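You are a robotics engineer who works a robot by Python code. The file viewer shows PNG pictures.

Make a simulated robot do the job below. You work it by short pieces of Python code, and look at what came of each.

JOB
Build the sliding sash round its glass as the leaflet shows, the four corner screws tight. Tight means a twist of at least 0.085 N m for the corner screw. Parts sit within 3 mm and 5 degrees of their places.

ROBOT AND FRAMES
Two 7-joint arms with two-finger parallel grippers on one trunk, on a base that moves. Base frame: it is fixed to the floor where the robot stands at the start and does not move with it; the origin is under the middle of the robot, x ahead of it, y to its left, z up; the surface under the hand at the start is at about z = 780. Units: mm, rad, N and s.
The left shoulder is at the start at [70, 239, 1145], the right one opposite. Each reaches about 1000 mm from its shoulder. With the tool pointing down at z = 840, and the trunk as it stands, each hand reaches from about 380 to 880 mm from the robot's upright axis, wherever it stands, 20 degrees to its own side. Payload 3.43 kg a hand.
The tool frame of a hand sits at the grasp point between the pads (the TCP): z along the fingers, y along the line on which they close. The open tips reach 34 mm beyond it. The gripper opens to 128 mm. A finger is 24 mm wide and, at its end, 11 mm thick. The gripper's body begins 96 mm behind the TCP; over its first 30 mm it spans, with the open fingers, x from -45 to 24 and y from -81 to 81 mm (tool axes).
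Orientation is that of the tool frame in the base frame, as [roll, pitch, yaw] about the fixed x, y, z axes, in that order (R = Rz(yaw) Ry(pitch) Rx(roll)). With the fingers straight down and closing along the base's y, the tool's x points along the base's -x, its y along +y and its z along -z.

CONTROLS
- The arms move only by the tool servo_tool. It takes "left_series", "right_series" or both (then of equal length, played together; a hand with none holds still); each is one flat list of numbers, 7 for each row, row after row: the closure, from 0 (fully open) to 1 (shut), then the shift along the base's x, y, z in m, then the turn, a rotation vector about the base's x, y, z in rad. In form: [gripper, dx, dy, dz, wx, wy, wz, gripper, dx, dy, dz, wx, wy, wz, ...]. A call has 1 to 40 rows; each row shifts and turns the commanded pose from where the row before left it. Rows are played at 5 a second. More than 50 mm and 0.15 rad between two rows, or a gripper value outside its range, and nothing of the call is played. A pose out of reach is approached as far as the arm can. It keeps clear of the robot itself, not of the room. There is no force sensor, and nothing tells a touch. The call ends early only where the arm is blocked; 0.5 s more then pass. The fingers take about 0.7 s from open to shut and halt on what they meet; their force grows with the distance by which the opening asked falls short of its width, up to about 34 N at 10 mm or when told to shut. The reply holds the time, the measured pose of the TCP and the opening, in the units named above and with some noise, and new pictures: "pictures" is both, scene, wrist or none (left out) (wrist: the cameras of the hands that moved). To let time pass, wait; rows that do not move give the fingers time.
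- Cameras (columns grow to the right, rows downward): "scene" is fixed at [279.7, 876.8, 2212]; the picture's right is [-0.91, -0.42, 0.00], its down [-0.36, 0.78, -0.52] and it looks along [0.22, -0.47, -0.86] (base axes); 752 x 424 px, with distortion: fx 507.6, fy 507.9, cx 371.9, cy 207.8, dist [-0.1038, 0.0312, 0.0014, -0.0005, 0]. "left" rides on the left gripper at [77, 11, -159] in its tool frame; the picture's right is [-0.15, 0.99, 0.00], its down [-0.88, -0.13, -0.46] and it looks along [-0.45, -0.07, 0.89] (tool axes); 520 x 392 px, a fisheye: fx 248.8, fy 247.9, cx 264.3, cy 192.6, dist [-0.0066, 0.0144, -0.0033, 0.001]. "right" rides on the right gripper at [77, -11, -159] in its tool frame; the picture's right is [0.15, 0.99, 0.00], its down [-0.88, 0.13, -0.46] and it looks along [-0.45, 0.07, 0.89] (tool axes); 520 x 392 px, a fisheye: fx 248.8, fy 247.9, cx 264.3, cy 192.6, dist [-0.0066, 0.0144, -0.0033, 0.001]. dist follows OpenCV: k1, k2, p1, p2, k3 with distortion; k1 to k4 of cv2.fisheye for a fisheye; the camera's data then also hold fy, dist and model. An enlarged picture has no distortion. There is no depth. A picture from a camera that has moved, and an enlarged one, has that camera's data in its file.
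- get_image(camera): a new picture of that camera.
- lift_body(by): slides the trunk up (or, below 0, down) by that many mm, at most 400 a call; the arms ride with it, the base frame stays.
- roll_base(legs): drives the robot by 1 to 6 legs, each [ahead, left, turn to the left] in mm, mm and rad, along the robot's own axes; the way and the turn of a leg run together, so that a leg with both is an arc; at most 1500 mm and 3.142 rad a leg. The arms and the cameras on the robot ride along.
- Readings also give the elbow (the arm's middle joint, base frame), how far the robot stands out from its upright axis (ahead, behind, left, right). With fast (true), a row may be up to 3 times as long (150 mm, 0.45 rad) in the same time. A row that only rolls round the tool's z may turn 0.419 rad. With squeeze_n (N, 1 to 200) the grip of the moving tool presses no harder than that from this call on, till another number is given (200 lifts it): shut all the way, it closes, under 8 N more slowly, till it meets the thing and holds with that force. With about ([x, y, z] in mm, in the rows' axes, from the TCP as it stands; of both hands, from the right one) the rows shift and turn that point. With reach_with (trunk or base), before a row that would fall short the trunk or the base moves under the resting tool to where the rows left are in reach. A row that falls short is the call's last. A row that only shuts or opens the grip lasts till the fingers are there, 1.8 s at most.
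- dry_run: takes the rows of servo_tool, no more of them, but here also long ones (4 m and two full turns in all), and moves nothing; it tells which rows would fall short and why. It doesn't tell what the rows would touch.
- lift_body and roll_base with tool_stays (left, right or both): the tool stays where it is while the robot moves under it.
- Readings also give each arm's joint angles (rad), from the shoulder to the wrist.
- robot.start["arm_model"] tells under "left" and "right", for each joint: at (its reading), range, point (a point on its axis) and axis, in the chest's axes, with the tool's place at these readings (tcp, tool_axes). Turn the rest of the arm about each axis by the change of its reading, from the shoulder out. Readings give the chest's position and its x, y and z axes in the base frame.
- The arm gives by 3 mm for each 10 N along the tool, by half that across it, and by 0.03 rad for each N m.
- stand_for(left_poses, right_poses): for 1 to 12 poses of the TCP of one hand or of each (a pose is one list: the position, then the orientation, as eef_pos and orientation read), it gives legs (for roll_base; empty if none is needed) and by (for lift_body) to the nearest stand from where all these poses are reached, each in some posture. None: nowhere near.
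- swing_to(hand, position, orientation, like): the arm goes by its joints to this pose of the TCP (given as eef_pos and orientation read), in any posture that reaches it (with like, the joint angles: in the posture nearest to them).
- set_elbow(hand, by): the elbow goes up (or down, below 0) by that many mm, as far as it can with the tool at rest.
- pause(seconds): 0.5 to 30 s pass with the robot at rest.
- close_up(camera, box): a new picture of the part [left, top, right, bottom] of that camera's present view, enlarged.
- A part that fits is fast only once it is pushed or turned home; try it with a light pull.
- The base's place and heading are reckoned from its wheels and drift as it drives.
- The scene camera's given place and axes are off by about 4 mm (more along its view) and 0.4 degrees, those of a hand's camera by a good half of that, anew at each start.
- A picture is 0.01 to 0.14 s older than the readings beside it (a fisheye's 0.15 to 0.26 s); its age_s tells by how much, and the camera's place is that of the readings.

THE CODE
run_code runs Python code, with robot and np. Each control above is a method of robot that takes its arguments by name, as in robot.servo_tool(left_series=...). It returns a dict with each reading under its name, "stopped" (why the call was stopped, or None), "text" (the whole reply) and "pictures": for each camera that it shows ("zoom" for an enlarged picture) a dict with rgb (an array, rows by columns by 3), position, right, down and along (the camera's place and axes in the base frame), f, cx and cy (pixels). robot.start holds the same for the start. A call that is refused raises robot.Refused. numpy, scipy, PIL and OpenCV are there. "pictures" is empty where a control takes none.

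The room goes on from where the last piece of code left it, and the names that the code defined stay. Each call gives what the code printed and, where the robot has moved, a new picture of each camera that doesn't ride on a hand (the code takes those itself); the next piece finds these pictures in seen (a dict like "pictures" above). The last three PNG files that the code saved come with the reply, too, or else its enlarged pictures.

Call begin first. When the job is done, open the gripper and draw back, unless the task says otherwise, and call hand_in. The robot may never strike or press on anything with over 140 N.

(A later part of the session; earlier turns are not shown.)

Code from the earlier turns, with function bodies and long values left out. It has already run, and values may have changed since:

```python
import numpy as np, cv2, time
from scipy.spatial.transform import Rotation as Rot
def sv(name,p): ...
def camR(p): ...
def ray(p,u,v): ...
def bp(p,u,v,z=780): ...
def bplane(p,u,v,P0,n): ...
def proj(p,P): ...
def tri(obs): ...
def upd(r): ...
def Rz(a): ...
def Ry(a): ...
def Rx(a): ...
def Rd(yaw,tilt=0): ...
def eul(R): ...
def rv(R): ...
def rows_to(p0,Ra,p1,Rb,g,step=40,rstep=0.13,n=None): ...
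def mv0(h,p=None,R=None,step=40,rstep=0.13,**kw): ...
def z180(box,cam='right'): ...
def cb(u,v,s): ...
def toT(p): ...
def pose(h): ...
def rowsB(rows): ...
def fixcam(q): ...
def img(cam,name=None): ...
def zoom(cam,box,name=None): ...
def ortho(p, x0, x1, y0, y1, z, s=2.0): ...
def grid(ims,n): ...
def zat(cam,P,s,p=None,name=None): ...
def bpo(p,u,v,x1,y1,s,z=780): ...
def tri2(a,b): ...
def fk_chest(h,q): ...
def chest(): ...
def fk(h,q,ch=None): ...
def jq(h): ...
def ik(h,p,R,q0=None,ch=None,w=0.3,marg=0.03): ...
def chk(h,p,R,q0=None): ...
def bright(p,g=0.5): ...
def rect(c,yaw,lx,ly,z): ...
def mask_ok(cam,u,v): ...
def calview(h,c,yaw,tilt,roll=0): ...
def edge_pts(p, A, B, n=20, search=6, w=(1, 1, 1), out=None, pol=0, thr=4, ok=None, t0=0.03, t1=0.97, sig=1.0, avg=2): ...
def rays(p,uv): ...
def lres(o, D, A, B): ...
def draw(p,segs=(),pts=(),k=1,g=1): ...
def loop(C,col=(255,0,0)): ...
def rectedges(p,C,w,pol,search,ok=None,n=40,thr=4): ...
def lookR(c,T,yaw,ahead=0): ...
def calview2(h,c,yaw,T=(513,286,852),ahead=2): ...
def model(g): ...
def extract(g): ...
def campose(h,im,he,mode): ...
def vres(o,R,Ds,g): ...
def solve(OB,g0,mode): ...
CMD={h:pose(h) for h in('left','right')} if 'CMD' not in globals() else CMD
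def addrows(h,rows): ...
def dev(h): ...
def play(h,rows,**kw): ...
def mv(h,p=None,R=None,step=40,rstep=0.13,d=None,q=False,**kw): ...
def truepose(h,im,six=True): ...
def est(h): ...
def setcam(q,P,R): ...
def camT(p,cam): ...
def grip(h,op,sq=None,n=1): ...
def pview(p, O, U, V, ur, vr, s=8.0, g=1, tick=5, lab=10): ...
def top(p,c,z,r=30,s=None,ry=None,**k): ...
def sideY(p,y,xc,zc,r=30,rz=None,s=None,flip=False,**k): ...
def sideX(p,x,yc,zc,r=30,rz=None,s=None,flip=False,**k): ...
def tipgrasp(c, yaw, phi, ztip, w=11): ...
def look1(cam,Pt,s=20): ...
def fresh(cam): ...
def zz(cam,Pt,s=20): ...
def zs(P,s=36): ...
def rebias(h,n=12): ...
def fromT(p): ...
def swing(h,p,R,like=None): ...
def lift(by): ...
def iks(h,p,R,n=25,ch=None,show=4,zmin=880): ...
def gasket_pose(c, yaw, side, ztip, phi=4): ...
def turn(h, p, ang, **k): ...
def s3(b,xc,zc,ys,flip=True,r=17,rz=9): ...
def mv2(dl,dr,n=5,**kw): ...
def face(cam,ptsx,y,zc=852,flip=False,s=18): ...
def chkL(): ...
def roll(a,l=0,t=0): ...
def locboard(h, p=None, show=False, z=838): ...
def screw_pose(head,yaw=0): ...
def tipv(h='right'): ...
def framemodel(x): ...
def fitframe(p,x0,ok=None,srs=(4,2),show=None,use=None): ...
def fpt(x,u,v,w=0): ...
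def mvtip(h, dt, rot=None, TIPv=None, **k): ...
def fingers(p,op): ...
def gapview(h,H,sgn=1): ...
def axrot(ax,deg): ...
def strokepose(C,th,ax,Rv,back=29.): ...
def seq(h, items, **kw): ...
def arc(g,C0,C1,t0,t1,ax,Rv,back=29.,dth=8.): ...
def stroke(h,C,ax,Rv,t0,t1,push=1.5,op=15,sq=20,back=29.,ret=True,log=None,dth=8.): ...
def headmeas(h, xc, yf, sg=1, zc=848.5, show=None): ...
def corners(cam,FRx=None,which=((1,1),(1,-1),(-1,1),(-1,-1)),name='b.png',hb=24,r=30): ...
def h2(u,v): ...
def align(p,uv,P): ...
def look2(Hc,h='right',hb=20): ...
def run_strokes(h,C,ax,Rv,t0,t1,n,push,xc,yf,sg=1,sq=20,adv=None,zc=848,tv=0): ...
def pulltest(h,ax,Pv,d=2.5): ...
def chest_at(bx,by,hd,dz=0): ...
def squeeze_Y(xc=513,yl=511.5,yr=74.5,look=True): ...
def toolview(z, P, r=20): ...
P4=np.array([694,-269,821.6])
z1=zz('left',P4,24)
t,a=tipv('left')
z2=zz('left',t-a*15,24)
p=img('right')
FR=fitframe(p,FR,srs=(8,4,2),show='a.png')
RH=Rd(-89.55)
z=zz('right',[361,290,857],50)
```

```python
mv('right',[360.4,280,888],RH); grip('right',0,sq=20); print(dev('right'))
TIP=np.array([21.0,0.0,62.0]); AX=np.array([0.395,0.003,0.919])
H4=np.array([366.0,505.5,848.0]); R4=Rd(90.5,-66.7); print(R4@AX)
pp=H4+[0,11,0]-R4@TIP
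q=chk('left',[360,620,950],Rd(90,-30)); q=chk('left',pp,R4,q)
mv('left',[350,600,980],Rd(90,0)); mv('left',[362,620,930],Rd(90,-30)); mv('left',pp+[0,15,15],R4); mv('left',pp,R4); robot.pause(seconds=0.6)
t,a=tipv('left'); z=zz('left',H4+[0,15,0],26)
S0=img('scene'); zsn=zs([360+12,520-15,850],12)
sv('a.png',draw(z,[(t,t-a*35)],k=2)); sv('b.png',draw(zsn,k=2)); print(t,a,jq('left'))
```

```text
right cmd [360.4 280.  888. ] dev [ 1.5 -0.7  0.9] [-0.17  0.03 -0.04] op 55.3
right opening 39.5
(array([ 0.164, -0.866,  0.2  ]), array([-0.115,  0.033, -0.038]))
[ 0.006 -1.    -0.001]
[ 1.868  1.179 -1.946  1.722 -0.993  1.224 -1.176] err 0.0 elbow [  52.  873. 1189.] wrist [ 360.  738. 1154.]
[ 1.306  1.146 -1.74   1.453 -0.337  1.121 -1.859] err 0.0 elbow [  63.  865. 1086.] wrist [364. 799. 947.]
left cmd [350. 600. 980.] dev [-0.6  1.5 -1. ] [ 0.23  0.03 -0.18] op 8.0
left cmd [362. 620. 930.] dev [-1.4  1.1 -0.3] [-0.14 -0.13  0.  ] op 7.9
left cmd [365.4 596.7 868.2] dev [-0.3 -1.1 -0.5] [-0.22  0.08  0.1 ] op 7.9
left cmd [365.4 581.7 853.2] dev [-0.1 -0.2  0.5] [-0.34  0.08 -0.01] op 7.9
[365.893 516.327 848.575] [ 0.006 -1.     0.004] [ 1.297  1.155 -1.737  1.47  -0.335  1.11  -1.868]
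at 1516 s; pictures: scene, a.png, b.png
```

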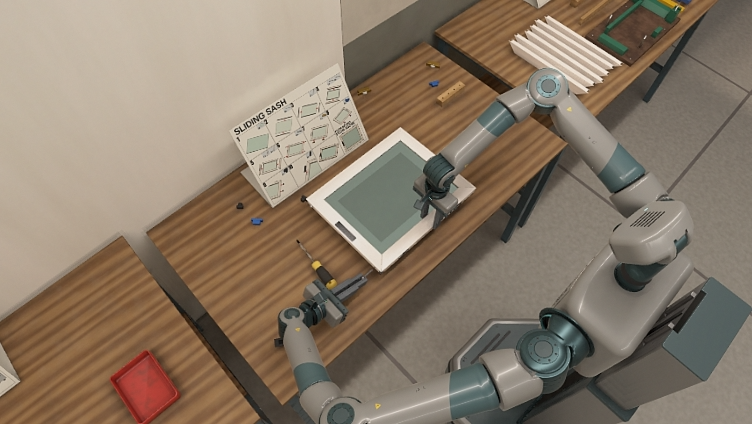

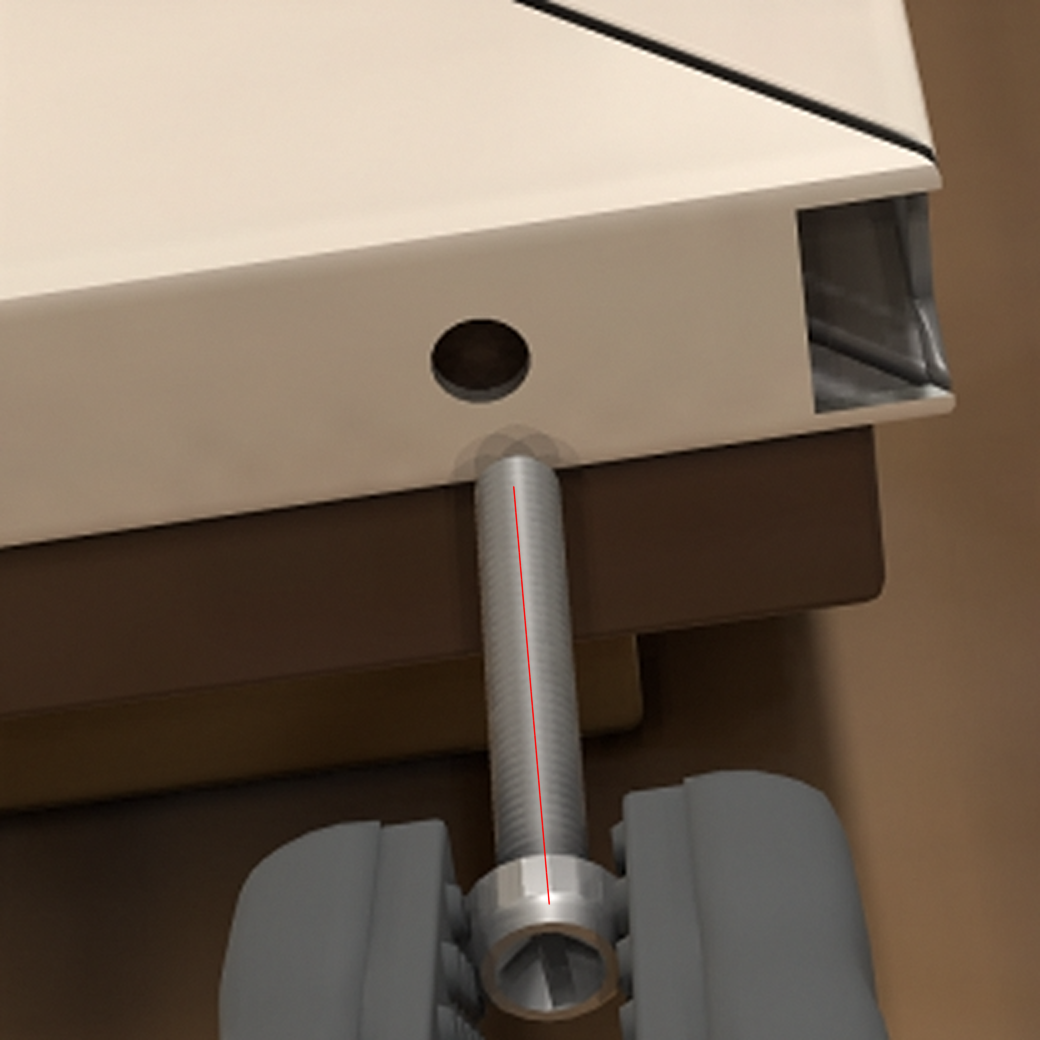

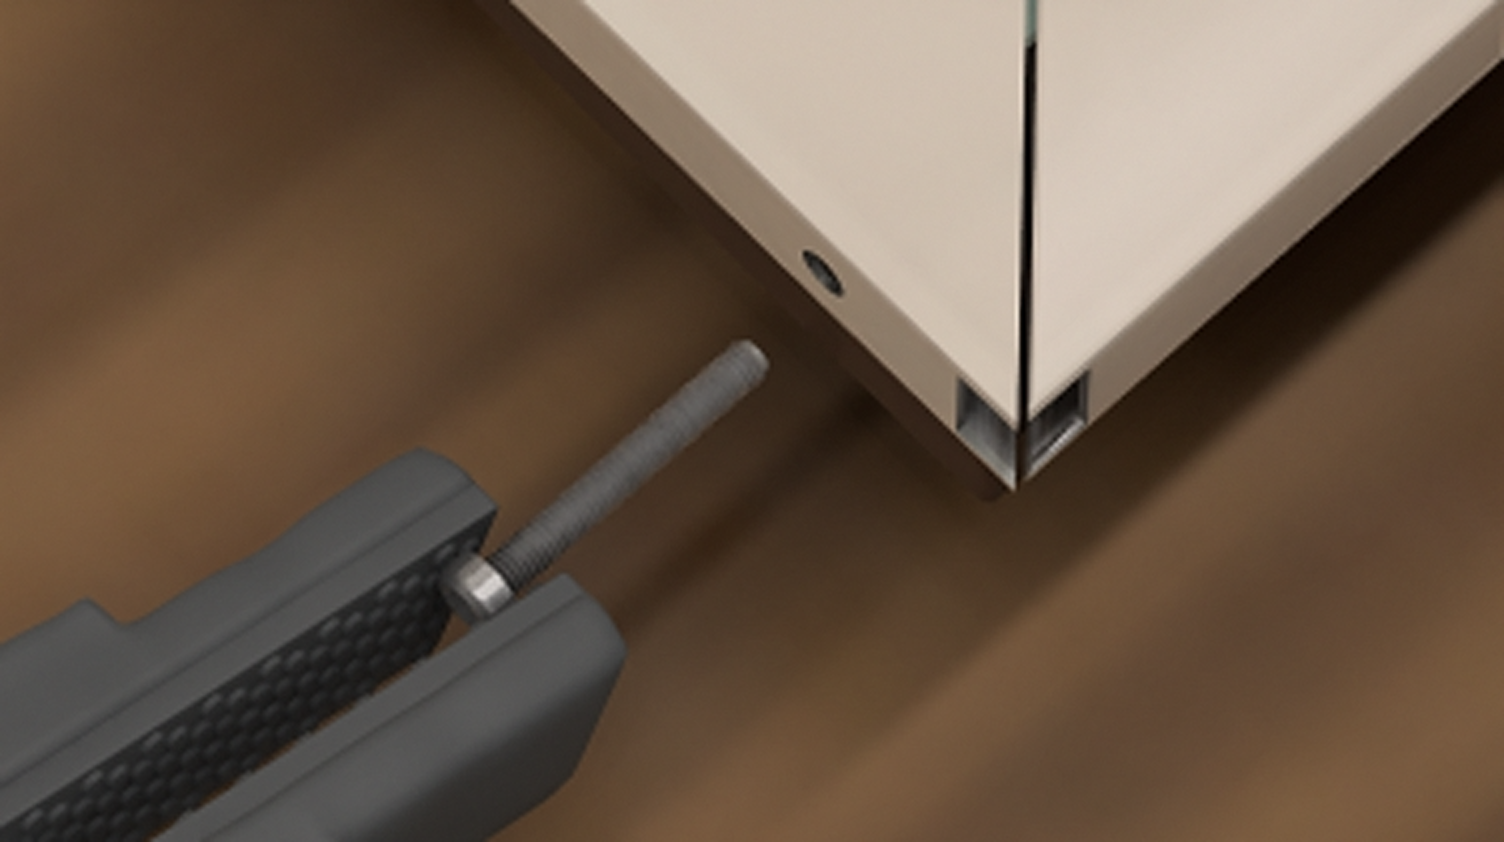

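```python
Hh=bp(z,*h2(481,360.5),847.8); print('hole',Hh)
zs2=align(zsn,h2(823,273),Hh)
T1,e1=tri([(z,*h2(517,488)),(zs2,*h2(756,354))]); T2,e2=tri([(z,*h2(545,907)),(zs2,*h2(492,583))])
ax=(T1-T2)/np.linalg.norm(T1-T2); print(T1,e1,T2,e2,ax,np.linalg.norm(T1-T2))
print('hole-tip',Hh-T1, 'model tip',t)
P,R=z['tool']; TIP=R.T@(T1-P); AX=R.T@ax; print(TIP,AX)
D4=np.array([0.008,-1,0]); w=np.cross(ax,D4)*0.8; d=Hh-T1
mvtip('left',[d[0],0,d[2]],Rot.from_rotvec(w).as_matrix()); mvtip('left',[0,d[1]+2.7,0]); robot.pause(seconds=0.6)
H4=Hh.copy(); z=look2(H4,'left'); zsn=zs([360+12,520-15,850],12); sv('b.png',draw(zsn,k=1))
```

```text
hole [367.314 502.814 847.8  ]
[365.941 513.356 846.188] [0.1, 0.1] [366.014 549.614 846.62 ] [0.02, 0.02] [-0.002 -1.    -0.012] 36.26141942304218
hole-tip [  1.373 -10.542   1.612] model tip [365.893 516.327 848.575]
[19.968 -0.025 65.669] [0.38  0.011 0.925]
left cmd [366.3 581.8 854.2] dev [ 0.2  0.3 -0.8] [-0.37  0.09  0.16] op 7.9
left cmd [366.3 574.  854.2] dev [-0.8  0.5 -0.2] [-0.25  0.14  0.05] op 7.9
tip [367.  506.  847.3] [ 0.007 -1.    -0.004]
at 1518 s; pictures: scene, a.png, b.png
```

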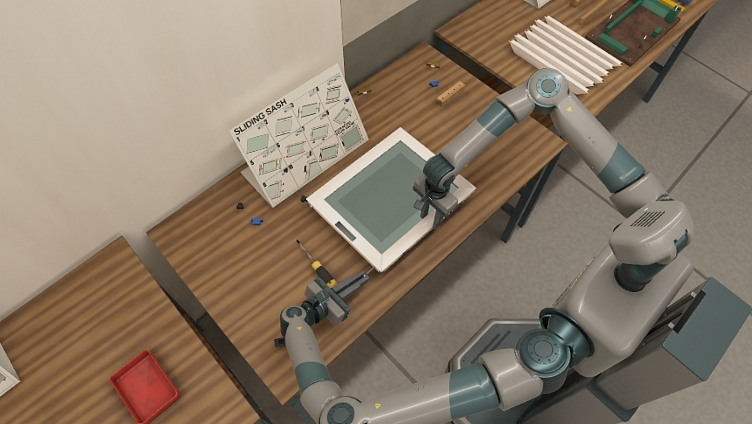

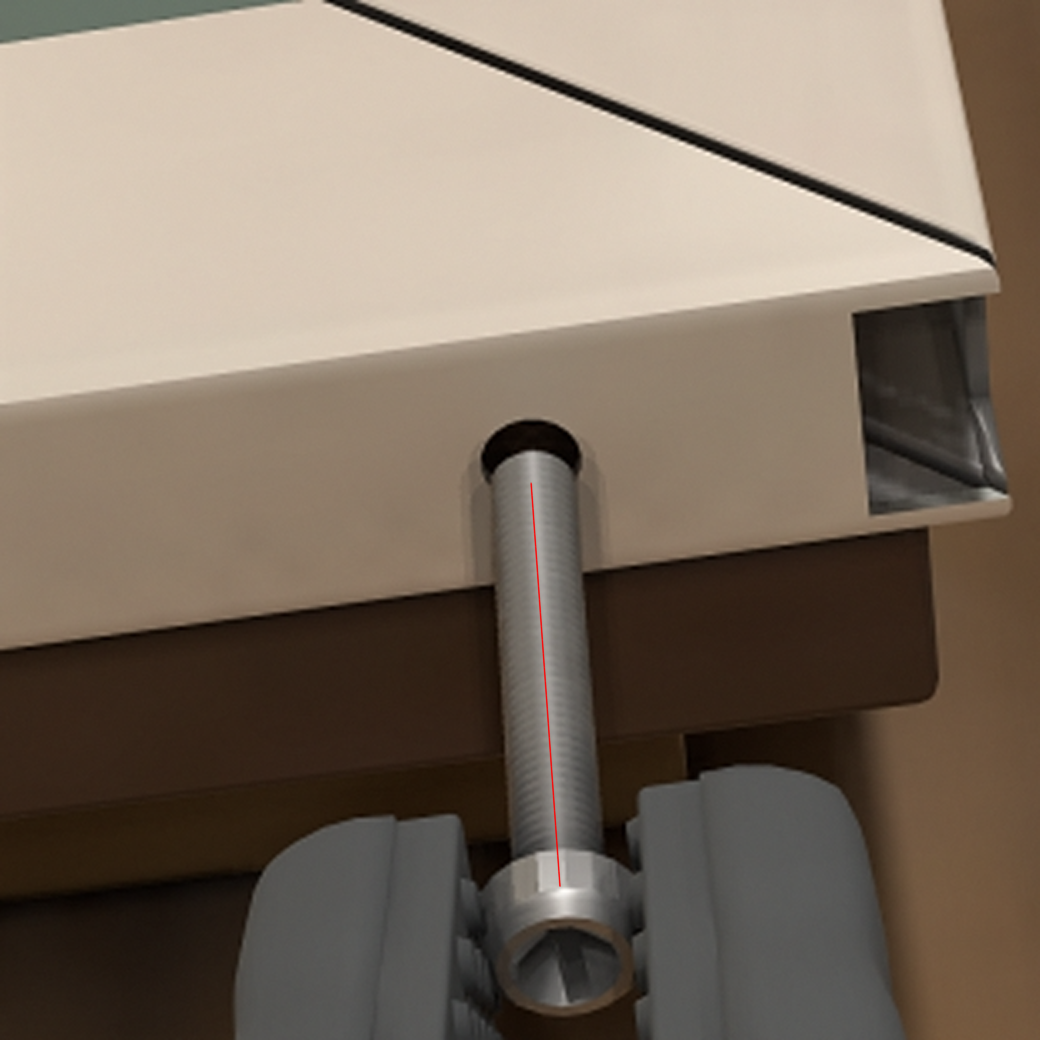

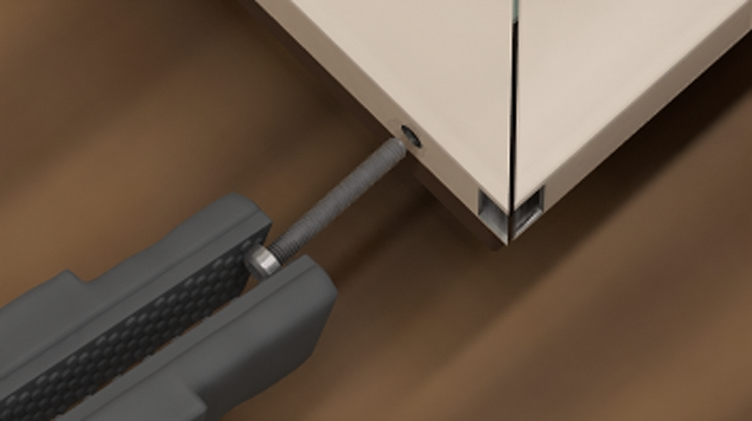

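```python
mv('left',d=[0.1,-1,-0.5]); mv('left',d=D4*6,step=1.5); robot.pause(seconds=0.5); za=look2(H4,'left')
sv('b.png',za)
```

```text
left cmd [366.4 573.  853.7] dev [ 0.9 -0.3  1.2] [-0.37  0.14  0.05] op 7.9
left cmd [366.4 567.  853.7] dev [ 0.8  1.4 -1.5] [-0.25  0.14  0.05] op 7.9
tip [368.1 499.6 846. ] [ 0.007 -1.    -0.004]
at 1520 s; pictures: scene, a.png, b.png
```

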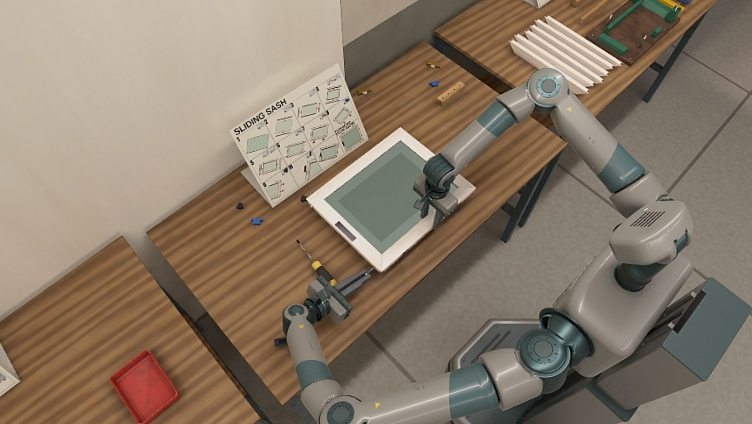

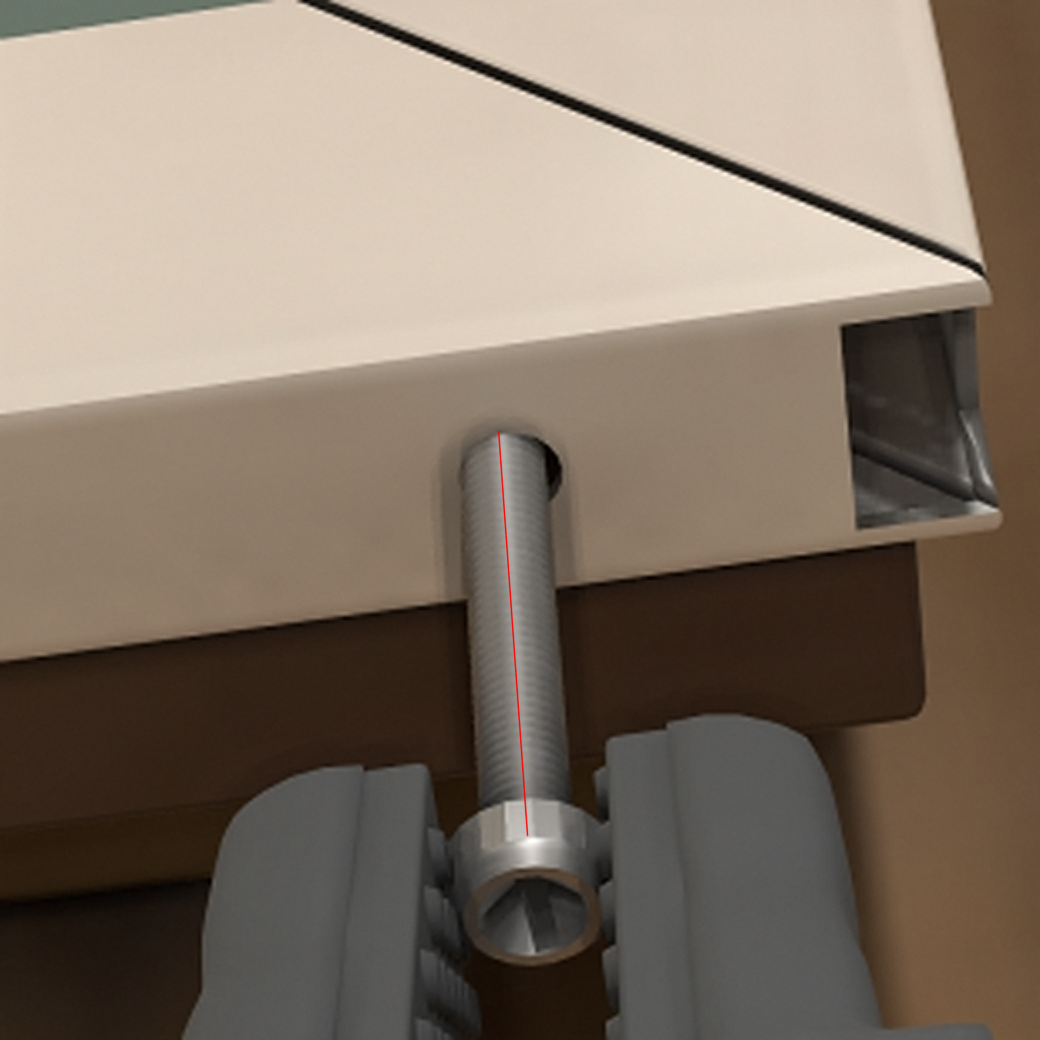

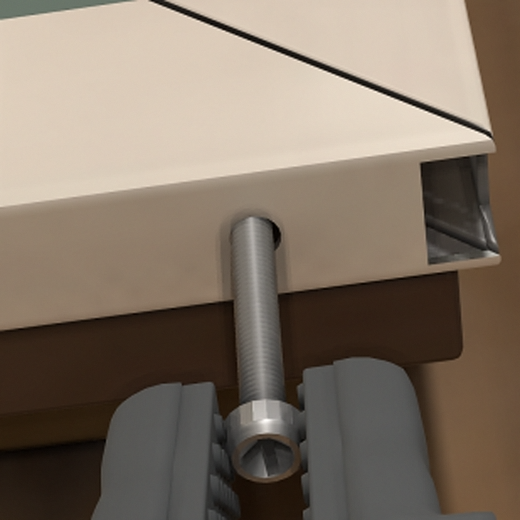

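```python
mv('left',d=D4*11+[-0.5,0,-0.5],step=3); robot.pause(seconds=0.5); za=look2(H4,'left')
mv('left',d=D4*12,step=3); robot.pause(seconds=0.5); zb=look2(H4,'left')
sv('b.png',grid([za,zb],2)); print(dev('right'))
```

```text
left cmd [366.  556.  853.2] dev [0.1 0.1 0.1] [-0.25  0.14  0.05] op 7.9
tip [367.3 487.8 846.5] [ 0.007 -1.    -0.004]
left cmd [366.1 544.  853.2] dev [0.8 0.5 0. ] [-0.25  0.18 -0.05] op 7.9
tip [367.7 476.  846.4] [ 0.006 -1.    -0.003]
(array([-0.078, -1.069,  0.2  ]), array([-0.058,  0.034, -0.038]))
at 1524 s; pictures: scene, a.png, b.png
```

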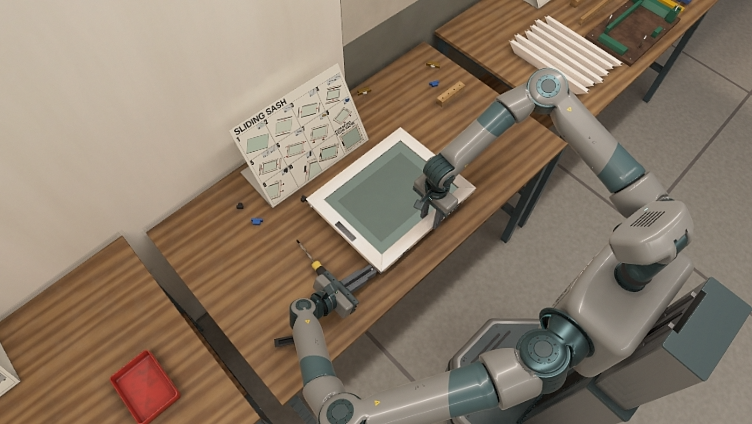

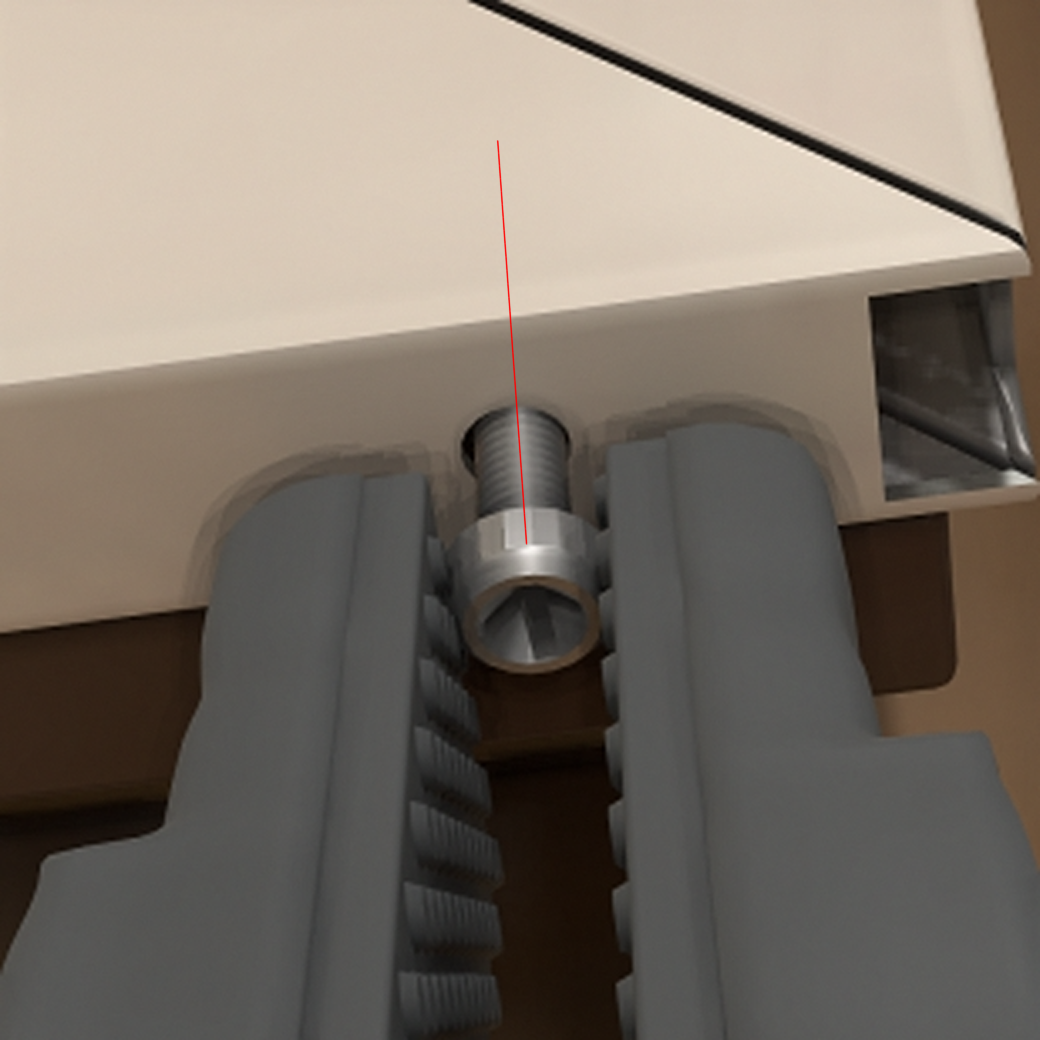

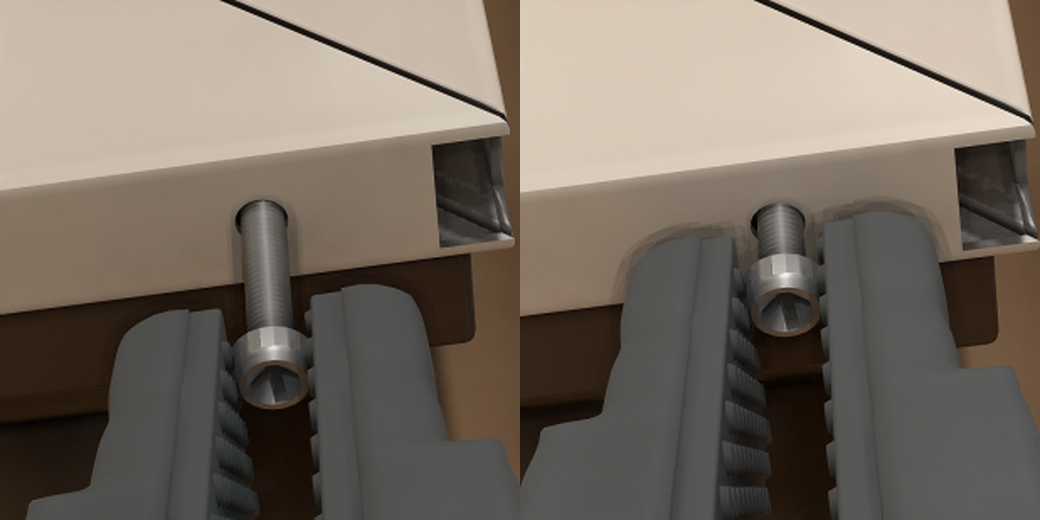

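```python
grip('left',17); mv('left',d=[0,14,8])
RV4=Rd(90.45); AX4=D4/np.linalg.norm(D4)
mv('left',[367,550,915],Rd(90,-25)); mv('left',[367,527,915],RV4); mv('left',[367,525,893],RV4); robot.pause(seconds=0.6)
z=zz('left',[367,513,850],26)
sv('b.png',top(z,[367,513],848,r=22,s=12,tick=1,lab=5)); print(jq('left'),est('left')[0],z['position']); print(headmeas('left',367,505,sg=-1,zc=848))
q=jq('left'); C=np.array([367,522,848.])
for th in (15,30,40): print(th,end=' '); q=chk('left',*strokepose(C,th,AX4,RV4),q)
q=jq('left')
for th in (-20,-35,-45): print(th,end=' '); q=chk('left',*strokepose(C,th,AX4,RV4),q)
```

```text
left opening 16.9
left cmd [366.1 558.  861.2] dev [1.  0.7 0.3] [-0.37  0.24 -0.1 ] op 16.9
left cmd [367. 550. 915.] dev [0.6 0.3 0.8] [-0.21  0.03  0.32] op 16.9
left cmd [367. 527. 915.] dev [-0.1  0.3  0.4] [ 0.06 -0.09 -0.12] op 16.9
left cmd [367. 525. 893.] dev [ 0.2 -0.3 -0.4] [ 0.06  0.03 -0.12] op 16.9
[ 1.944  0.799 -2.149  1.93  -1.429  1.203 -0.545] [367.137 524.834 892.752] [ 359.106  447.713 1053.814]
(np.float64(507.9), np.float64(519.7), np.float64(366.05), 8.5, 'out 11.80')
15 [ 1.9    0.878 -2.144  2.14  -1.833  1.113 -0.261] err 0.0 elbow [ 152.  800. 1227.] wrist [ 298.  522. 1104.]
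30 [ 1.81   0.954 -2.117  2.326 -2.273  1.166 -0.002] err 0.0 elbow [ 134.  821. 1196.] wrist [ 235.  521. 1078.]
40 [ 1.717  0.985 -2.114  2.418 -2.581  1.244  0.136] err 0.0 elbow [ 127.  830. 1170.] wrist [ 197.  521. 1051.]
-20 [ 1.8    0.664 -2.093  1.57  -1.123  1.446 -0.813] err 0.0 elbow [ 217.  730. 1214.] wrist [ 458.  523. 1097.]
-35 [ 1.702  0.547 -2.079  1.278 -0.964  1.689 -0.967] err 0.0 elbow [ 248.  688. 1183.] wrist [ 519.  523. 1065.]
-45 [ 1.627  0.458 -2.082  1.06  -0.89   1.869 -1.061] err 0.0 elbow [ 266.  653. 1155.] wrist [ 554.  524. 1035.]
at 1530 s; pictures: scene, b.png
```

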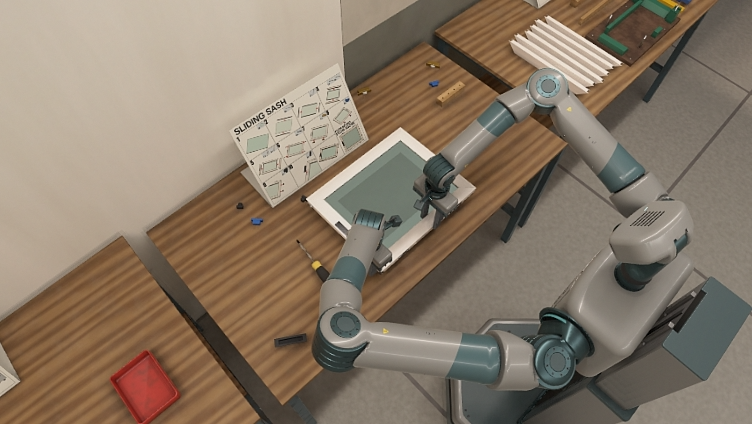

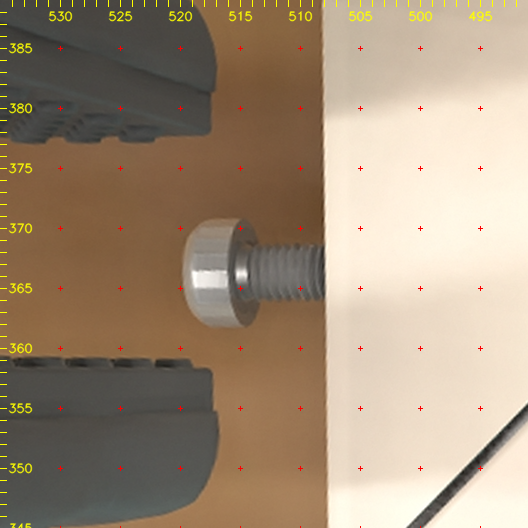

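```python
C=np.array([365.7,524.0,848.6])
mv('left',*strokepose(C,0,AX4,RV4)); grip('left',0,sq=20); mv('left',d=AX4*4.2,step=1); robot.pause(seconds=0.5)
sv('c.png',zz('left',[360,502,850],30))
grip('left',15); robot.pause(seconds=0.5); print(headmeas('left',366.3,505,sg=-1,zc=848))
C[1]-=3.7
C=run_strokes('left',C,AX4,RV4,-44,38,4,1.2,366.3,505,sg=-1,adv=0.25)
sv('b.png',zz('left',[360,502,850],30)); print(dev('right'))
```

```text
left cmd [365.7 524.  877.6] dev [-0.1  0.6  1.7] [ 0.06  0.03 -0.12] op 16.9
left opening 8.1
left cmd [365.7 519.8 877.6] dev [1.2 2.1 0.4] [-0.06  0.03 -0.18] op 8.1
left opening 14.9
(np.float64(507.75), np.float64(516.3), np.float64(367.7), 8.8, 'out 8.55')
0 op 8.1 [0.3 0.5 0.7] [ 0.05 -0.08  0.11] [508.35, 515.55, 367.38, 8.9, 'out 7.20'] C [365.7 520.3 848.6] [0.1 0.6 1.5]
1 op 8.0 [-0.  -0.3  0.1] [-0.35  0.03  0.28] [508.4, 515.05, 367.83, 8.8, 'out 6.65'] C [365.7 520.1 848.6] [0.9 0.2 1.7]
2 op 8.0 [0.7 1.3 0. ] [-0.23 -0.42  0.11] [508.15, 514.4, 366.35, 8.8, 'out 6.25'] C [365.7 519.8 848.6] [-0.8  0.4  0.4]
3 op 7.8 [0.1 0.8 2.1] [-0.29  0.03  0.05] [508.75, 514.5, 366.48, 8.8, 'out 5.75'] C [365.7 519.6 848.6] [-0.6  0.4  0.5]
(array([-0.113, -0.438,  0.8  ]), array([-0.343, -0.093, -0.209]))
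at 1568 s; pictures: scene, c.png, a.png, b.png
```

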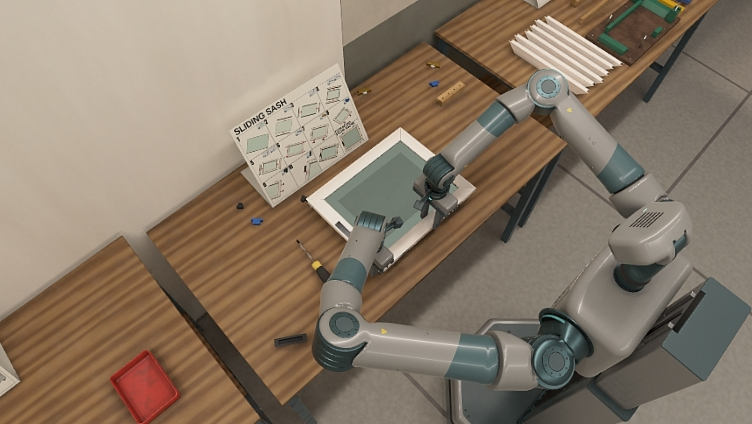

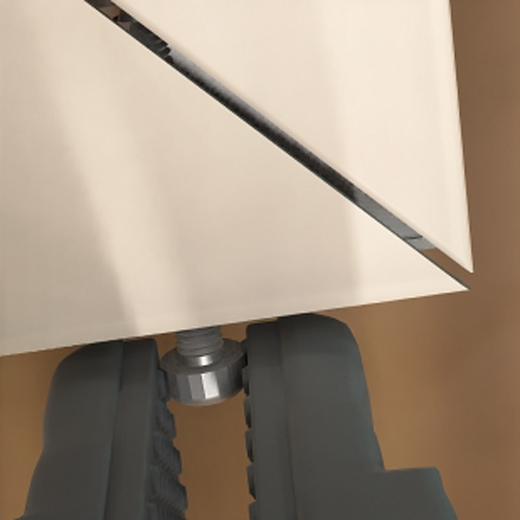

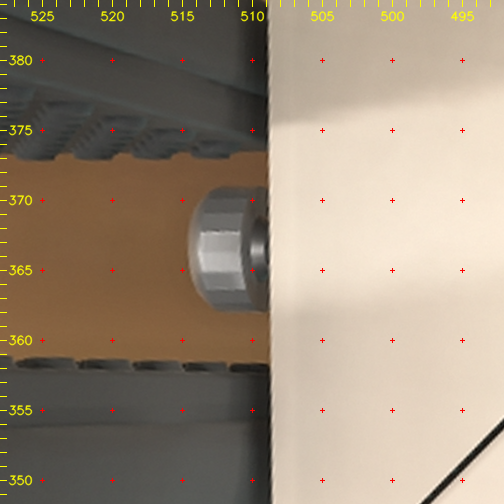

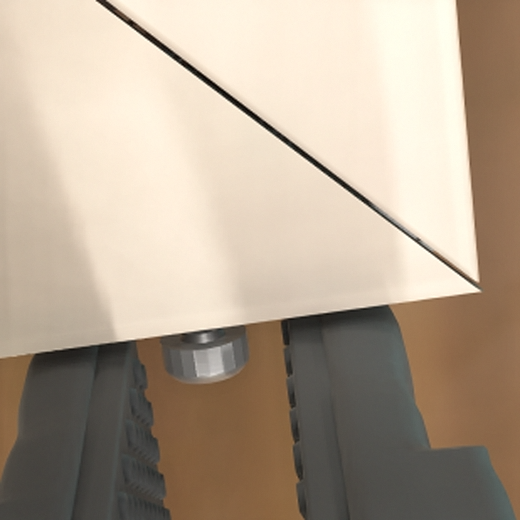

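```python
C[0]+=0.6; C[2]-=0.7; C[1]-=0.6; mv('left',*strokepose(C,0,AX4,RV4))
C=run_strokes('left',C,AX4,RV4,-44,38,7,0.0,366.3,505,sg=-1,adv=0.33)
sv('b.png',zz('left',[360,502,850],30)); print(dev('right'))
```

```text
left cmd [366.3 518.7 876.9] dev [1.  0.1 1.2] [-0.06  0.03 -0.  ] op 14.8
0 op 8.2 [ 1.2 -0.7  0.2] [-0.29 -0.02 -0.06] [508.65, 514.25, 367.4, 8.8, 'out 5.60'] C [366.3 518.7 847.9] [1.3 0.8 1.2]
1 op 7.7 [ 0.9 -0.1  0.7] [-0.35  0.15  0.11] [510.05, 515.2, 368.23, 8.8, 'out 5.15'] C [366.3 518.4 847.9] [0.7 1.3 1.5]
2 op 8.3 [-0.1 -0.   0.7] [-0.46 -0.14 -0.18] [508.3, 513.55, 367.63, 8.8, 'out 5.25'] C [366.3 518.  847.9] [ 0.5 -0.6  0.7]
3 op 8.1 [0.1 0.8 2.3] [-0.46  0.09 -0.24] [508.05, 513.15, 368.7, 8.8, 'out 5.10'] C [366.3 517.7 847.9] [ 1.6 -0.4  1.2]
4 op 7.9 [ 0.1 -0.3  1.4] [-0.46 -0.14 -0.18] [508.2, 513.25, 368.53, 8.9, 'out 5.05'] C [366.3 517.4 847.9] [ 1.2 -0.6  2.6]
5 op 7.8 [-0.2 -0.3  1.2] [-0.52 -0.25 -0.41] [508.55, 513.25, 367.7, 8.8, 'out 4.70'] C [366.3 517.1 847.9] [0.1 0.3 1.6]
6 op 7.8 [-0.3  1.9  2.2] [-0.23 -0.14 -0.18] [507.9, 512.4, 368.15, 8.8, 'out 4.50'] C [366.3 516.7 847.9] [0.4 0.2 1.4]
(array([ 0.127, -0.773,  0.9  ]), array([-0.228, -0.15 , -0.095]))
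at 1628 s; pictures: scene, a.png, b.png
```

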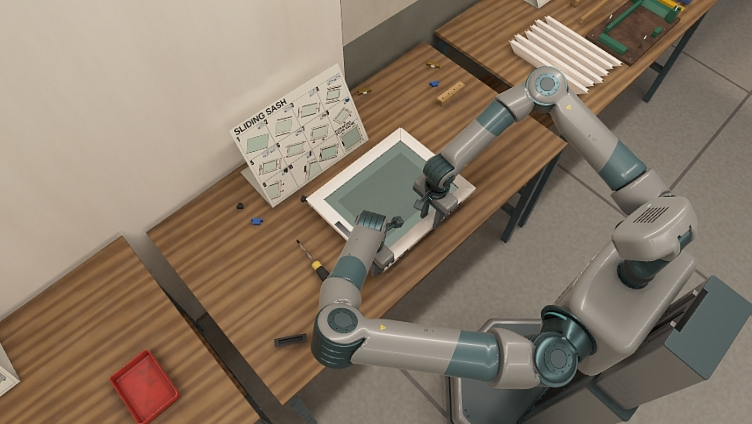

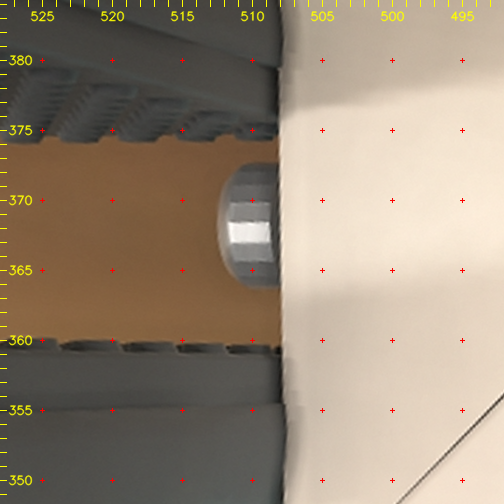

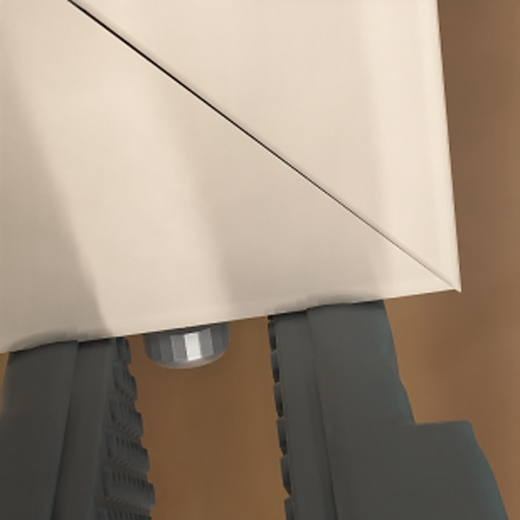

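```python
C=np.array([367.0,517.2,847.0]); mv('left',*strokepose(C,0,AX4,RV4))
C=run_strokes('left',C,AX4,RV4,-44,38,5,0.0,367.3,505,sg=-1,adv=0.0)
sv('b.png',zz('left',[360,502,850],30)); print(dev('right'))
```

```text
left cmd [367.  517.2 876. ] dev [-0.3 -0.3  2.4] [-0.52  0.09  0.05] op 14.7
0 op 7.8 [ 0.1 -0.6  2.2] [-0.58  0.09 -0.12] [507.95, 512.05, 368.03, 8.9, 'out 4.10'] C [367.  517.2 847. ] [0.  0.1 0.9]
1 op 7.8 [ 1.2 -0.3  1.4] [-0.63 -0.25 -0.12] [506.75, 510.45, 369.23, 8.8, 'out 3.70'] C [367.  517.2 847. ] [ 1.4 -1.1  1.5]
2 op 7.8 [ 0.8 -0.3  1.7] [-0.63 -0.08 -0.29] [508.05, 511.45, 368.73, 8.9, 'out 3.40'] C [367.  517.2 847. ] [ 1.3 -0.3  3. ]
3 op 7.8 [ 1.  -1.4  2. ] [-0.64 -0.02 -0.23] [507.8, 510.8, 369.03, 8.8, 'out 3.00'] C [367.  517.2 847. ] [1.2 0.2 0.5]
4 op 8.1 [0.6 0.6 2.7] [-0.69  0.03 -0.58] [507.85, 510.5, 367.55, 8.8, 'out 2.65'] C [367.  517.2 847. ] [-0.7  0.1  1.1]
(array([ 0.09, -0.68,  1.  ]), array([-0.228, -0.093,  0.02 ]))
at 1670 s; pictures: scene, a.png, b.png
```

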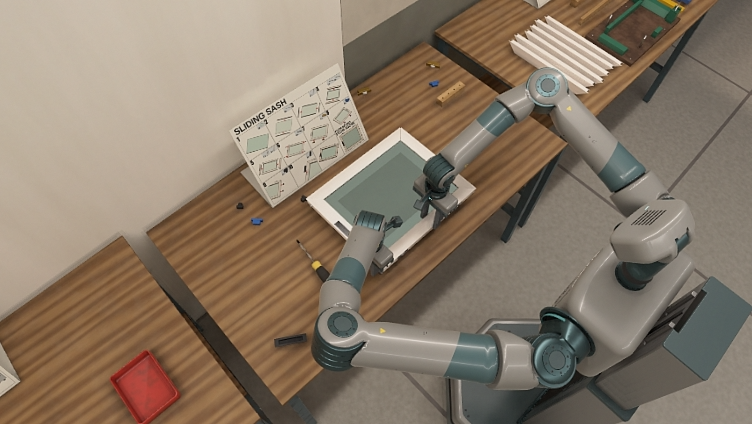

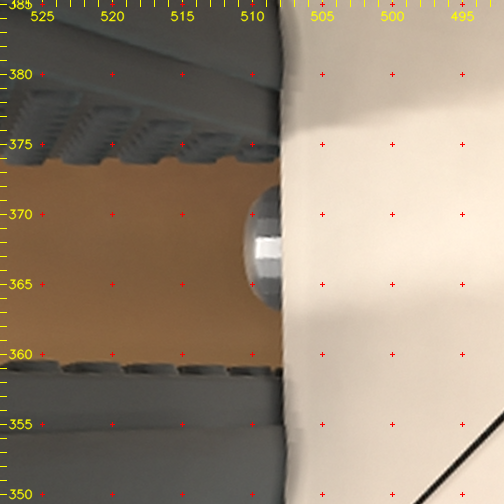

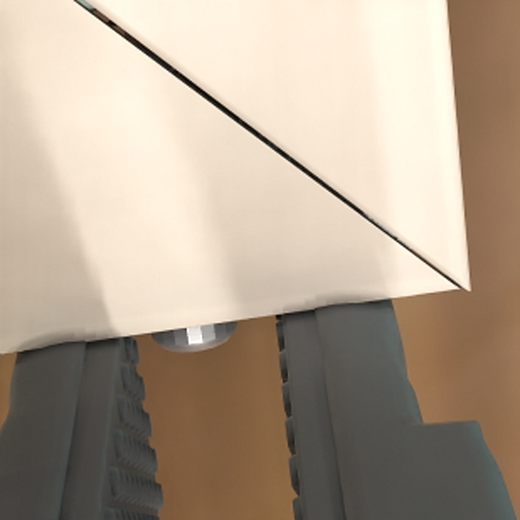

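```python
mv('left',d=[0,6,0]); mv('left',d=[0,5,60]); rebias('left',2)
grip('left',60)
mv('left',[430,620,980],Rd(130)); mv('left',[470,615,960],Rd(175.3)); robot.pause(seconds=0.6)
pa=img('left'); za=zz('left',[520,612,796],130); za2=zz('left',[620,603,785],20)
sv('a.png',top(za,[525,612],796,r=125,ry=40,s=4,tick=5,lab=20))
mv('left',[500,720,930],Rd(130,-20)); robot.pause(seconds=0.6)
pb=img('left'); sv('b.png',pb); sv('c.png',za2)
```

```text
left cmd [367.  523.2 876. ] dev [ 0.8 -2.   2.1] [-1.09  0.37 -0.06] op 14.7
left cmd [367.  528.2 936. ] dev [-0.  -0.7  1.8] [-0.98  0.26 -0.06] op 14.7
rebias left [ 0.368 -1.34   1.95 ] [-1.034  0.313 -0.064] 2
left opening 60.3
left cmd [430. 620. 980.] dev [ 0.2  1.3 -0.7] [-0.02 -0.06  0.15] op 60.3
left cmd [470. 615. 960.] dev [ 0.8 -0.4  0.5] [0.17 0.22 0.  ] op 60.3
left cmd [500. 720. 930.] dev [ 0.8  0.4 -0.6] [-0.15 -0.08 -0.09] op 60.3
at 1679 s; pictures: scene, a.png, b.png, c.png
```

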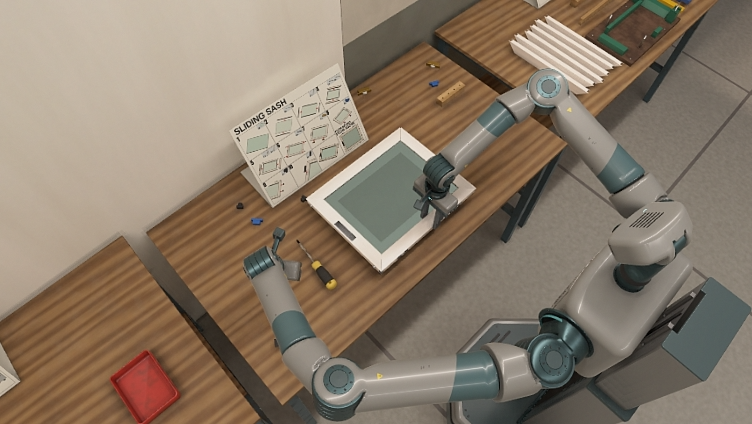

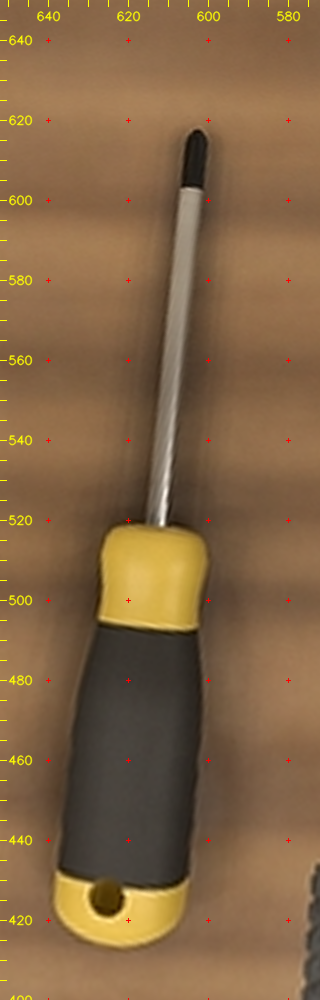

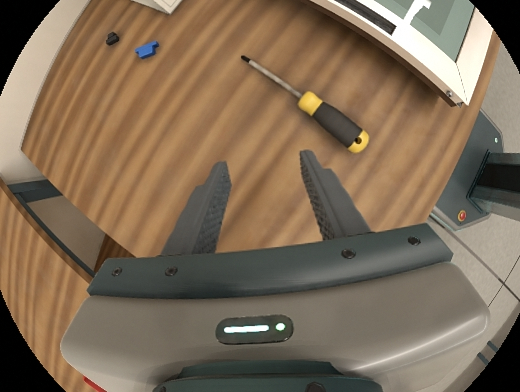

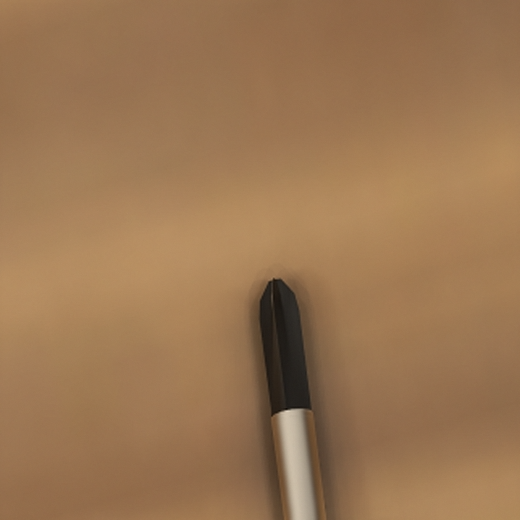

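```python
zb=zz('left',[520,612,796],80); zb2=zz('left',[620,603,785],20)
sv('a.png',draw(za,k=2)); sv('b.png',draw(zb,k=2)); sv('c.png',zb2)
```

```text
at 1679 s; pictures: a.png, b.png, c.png
```

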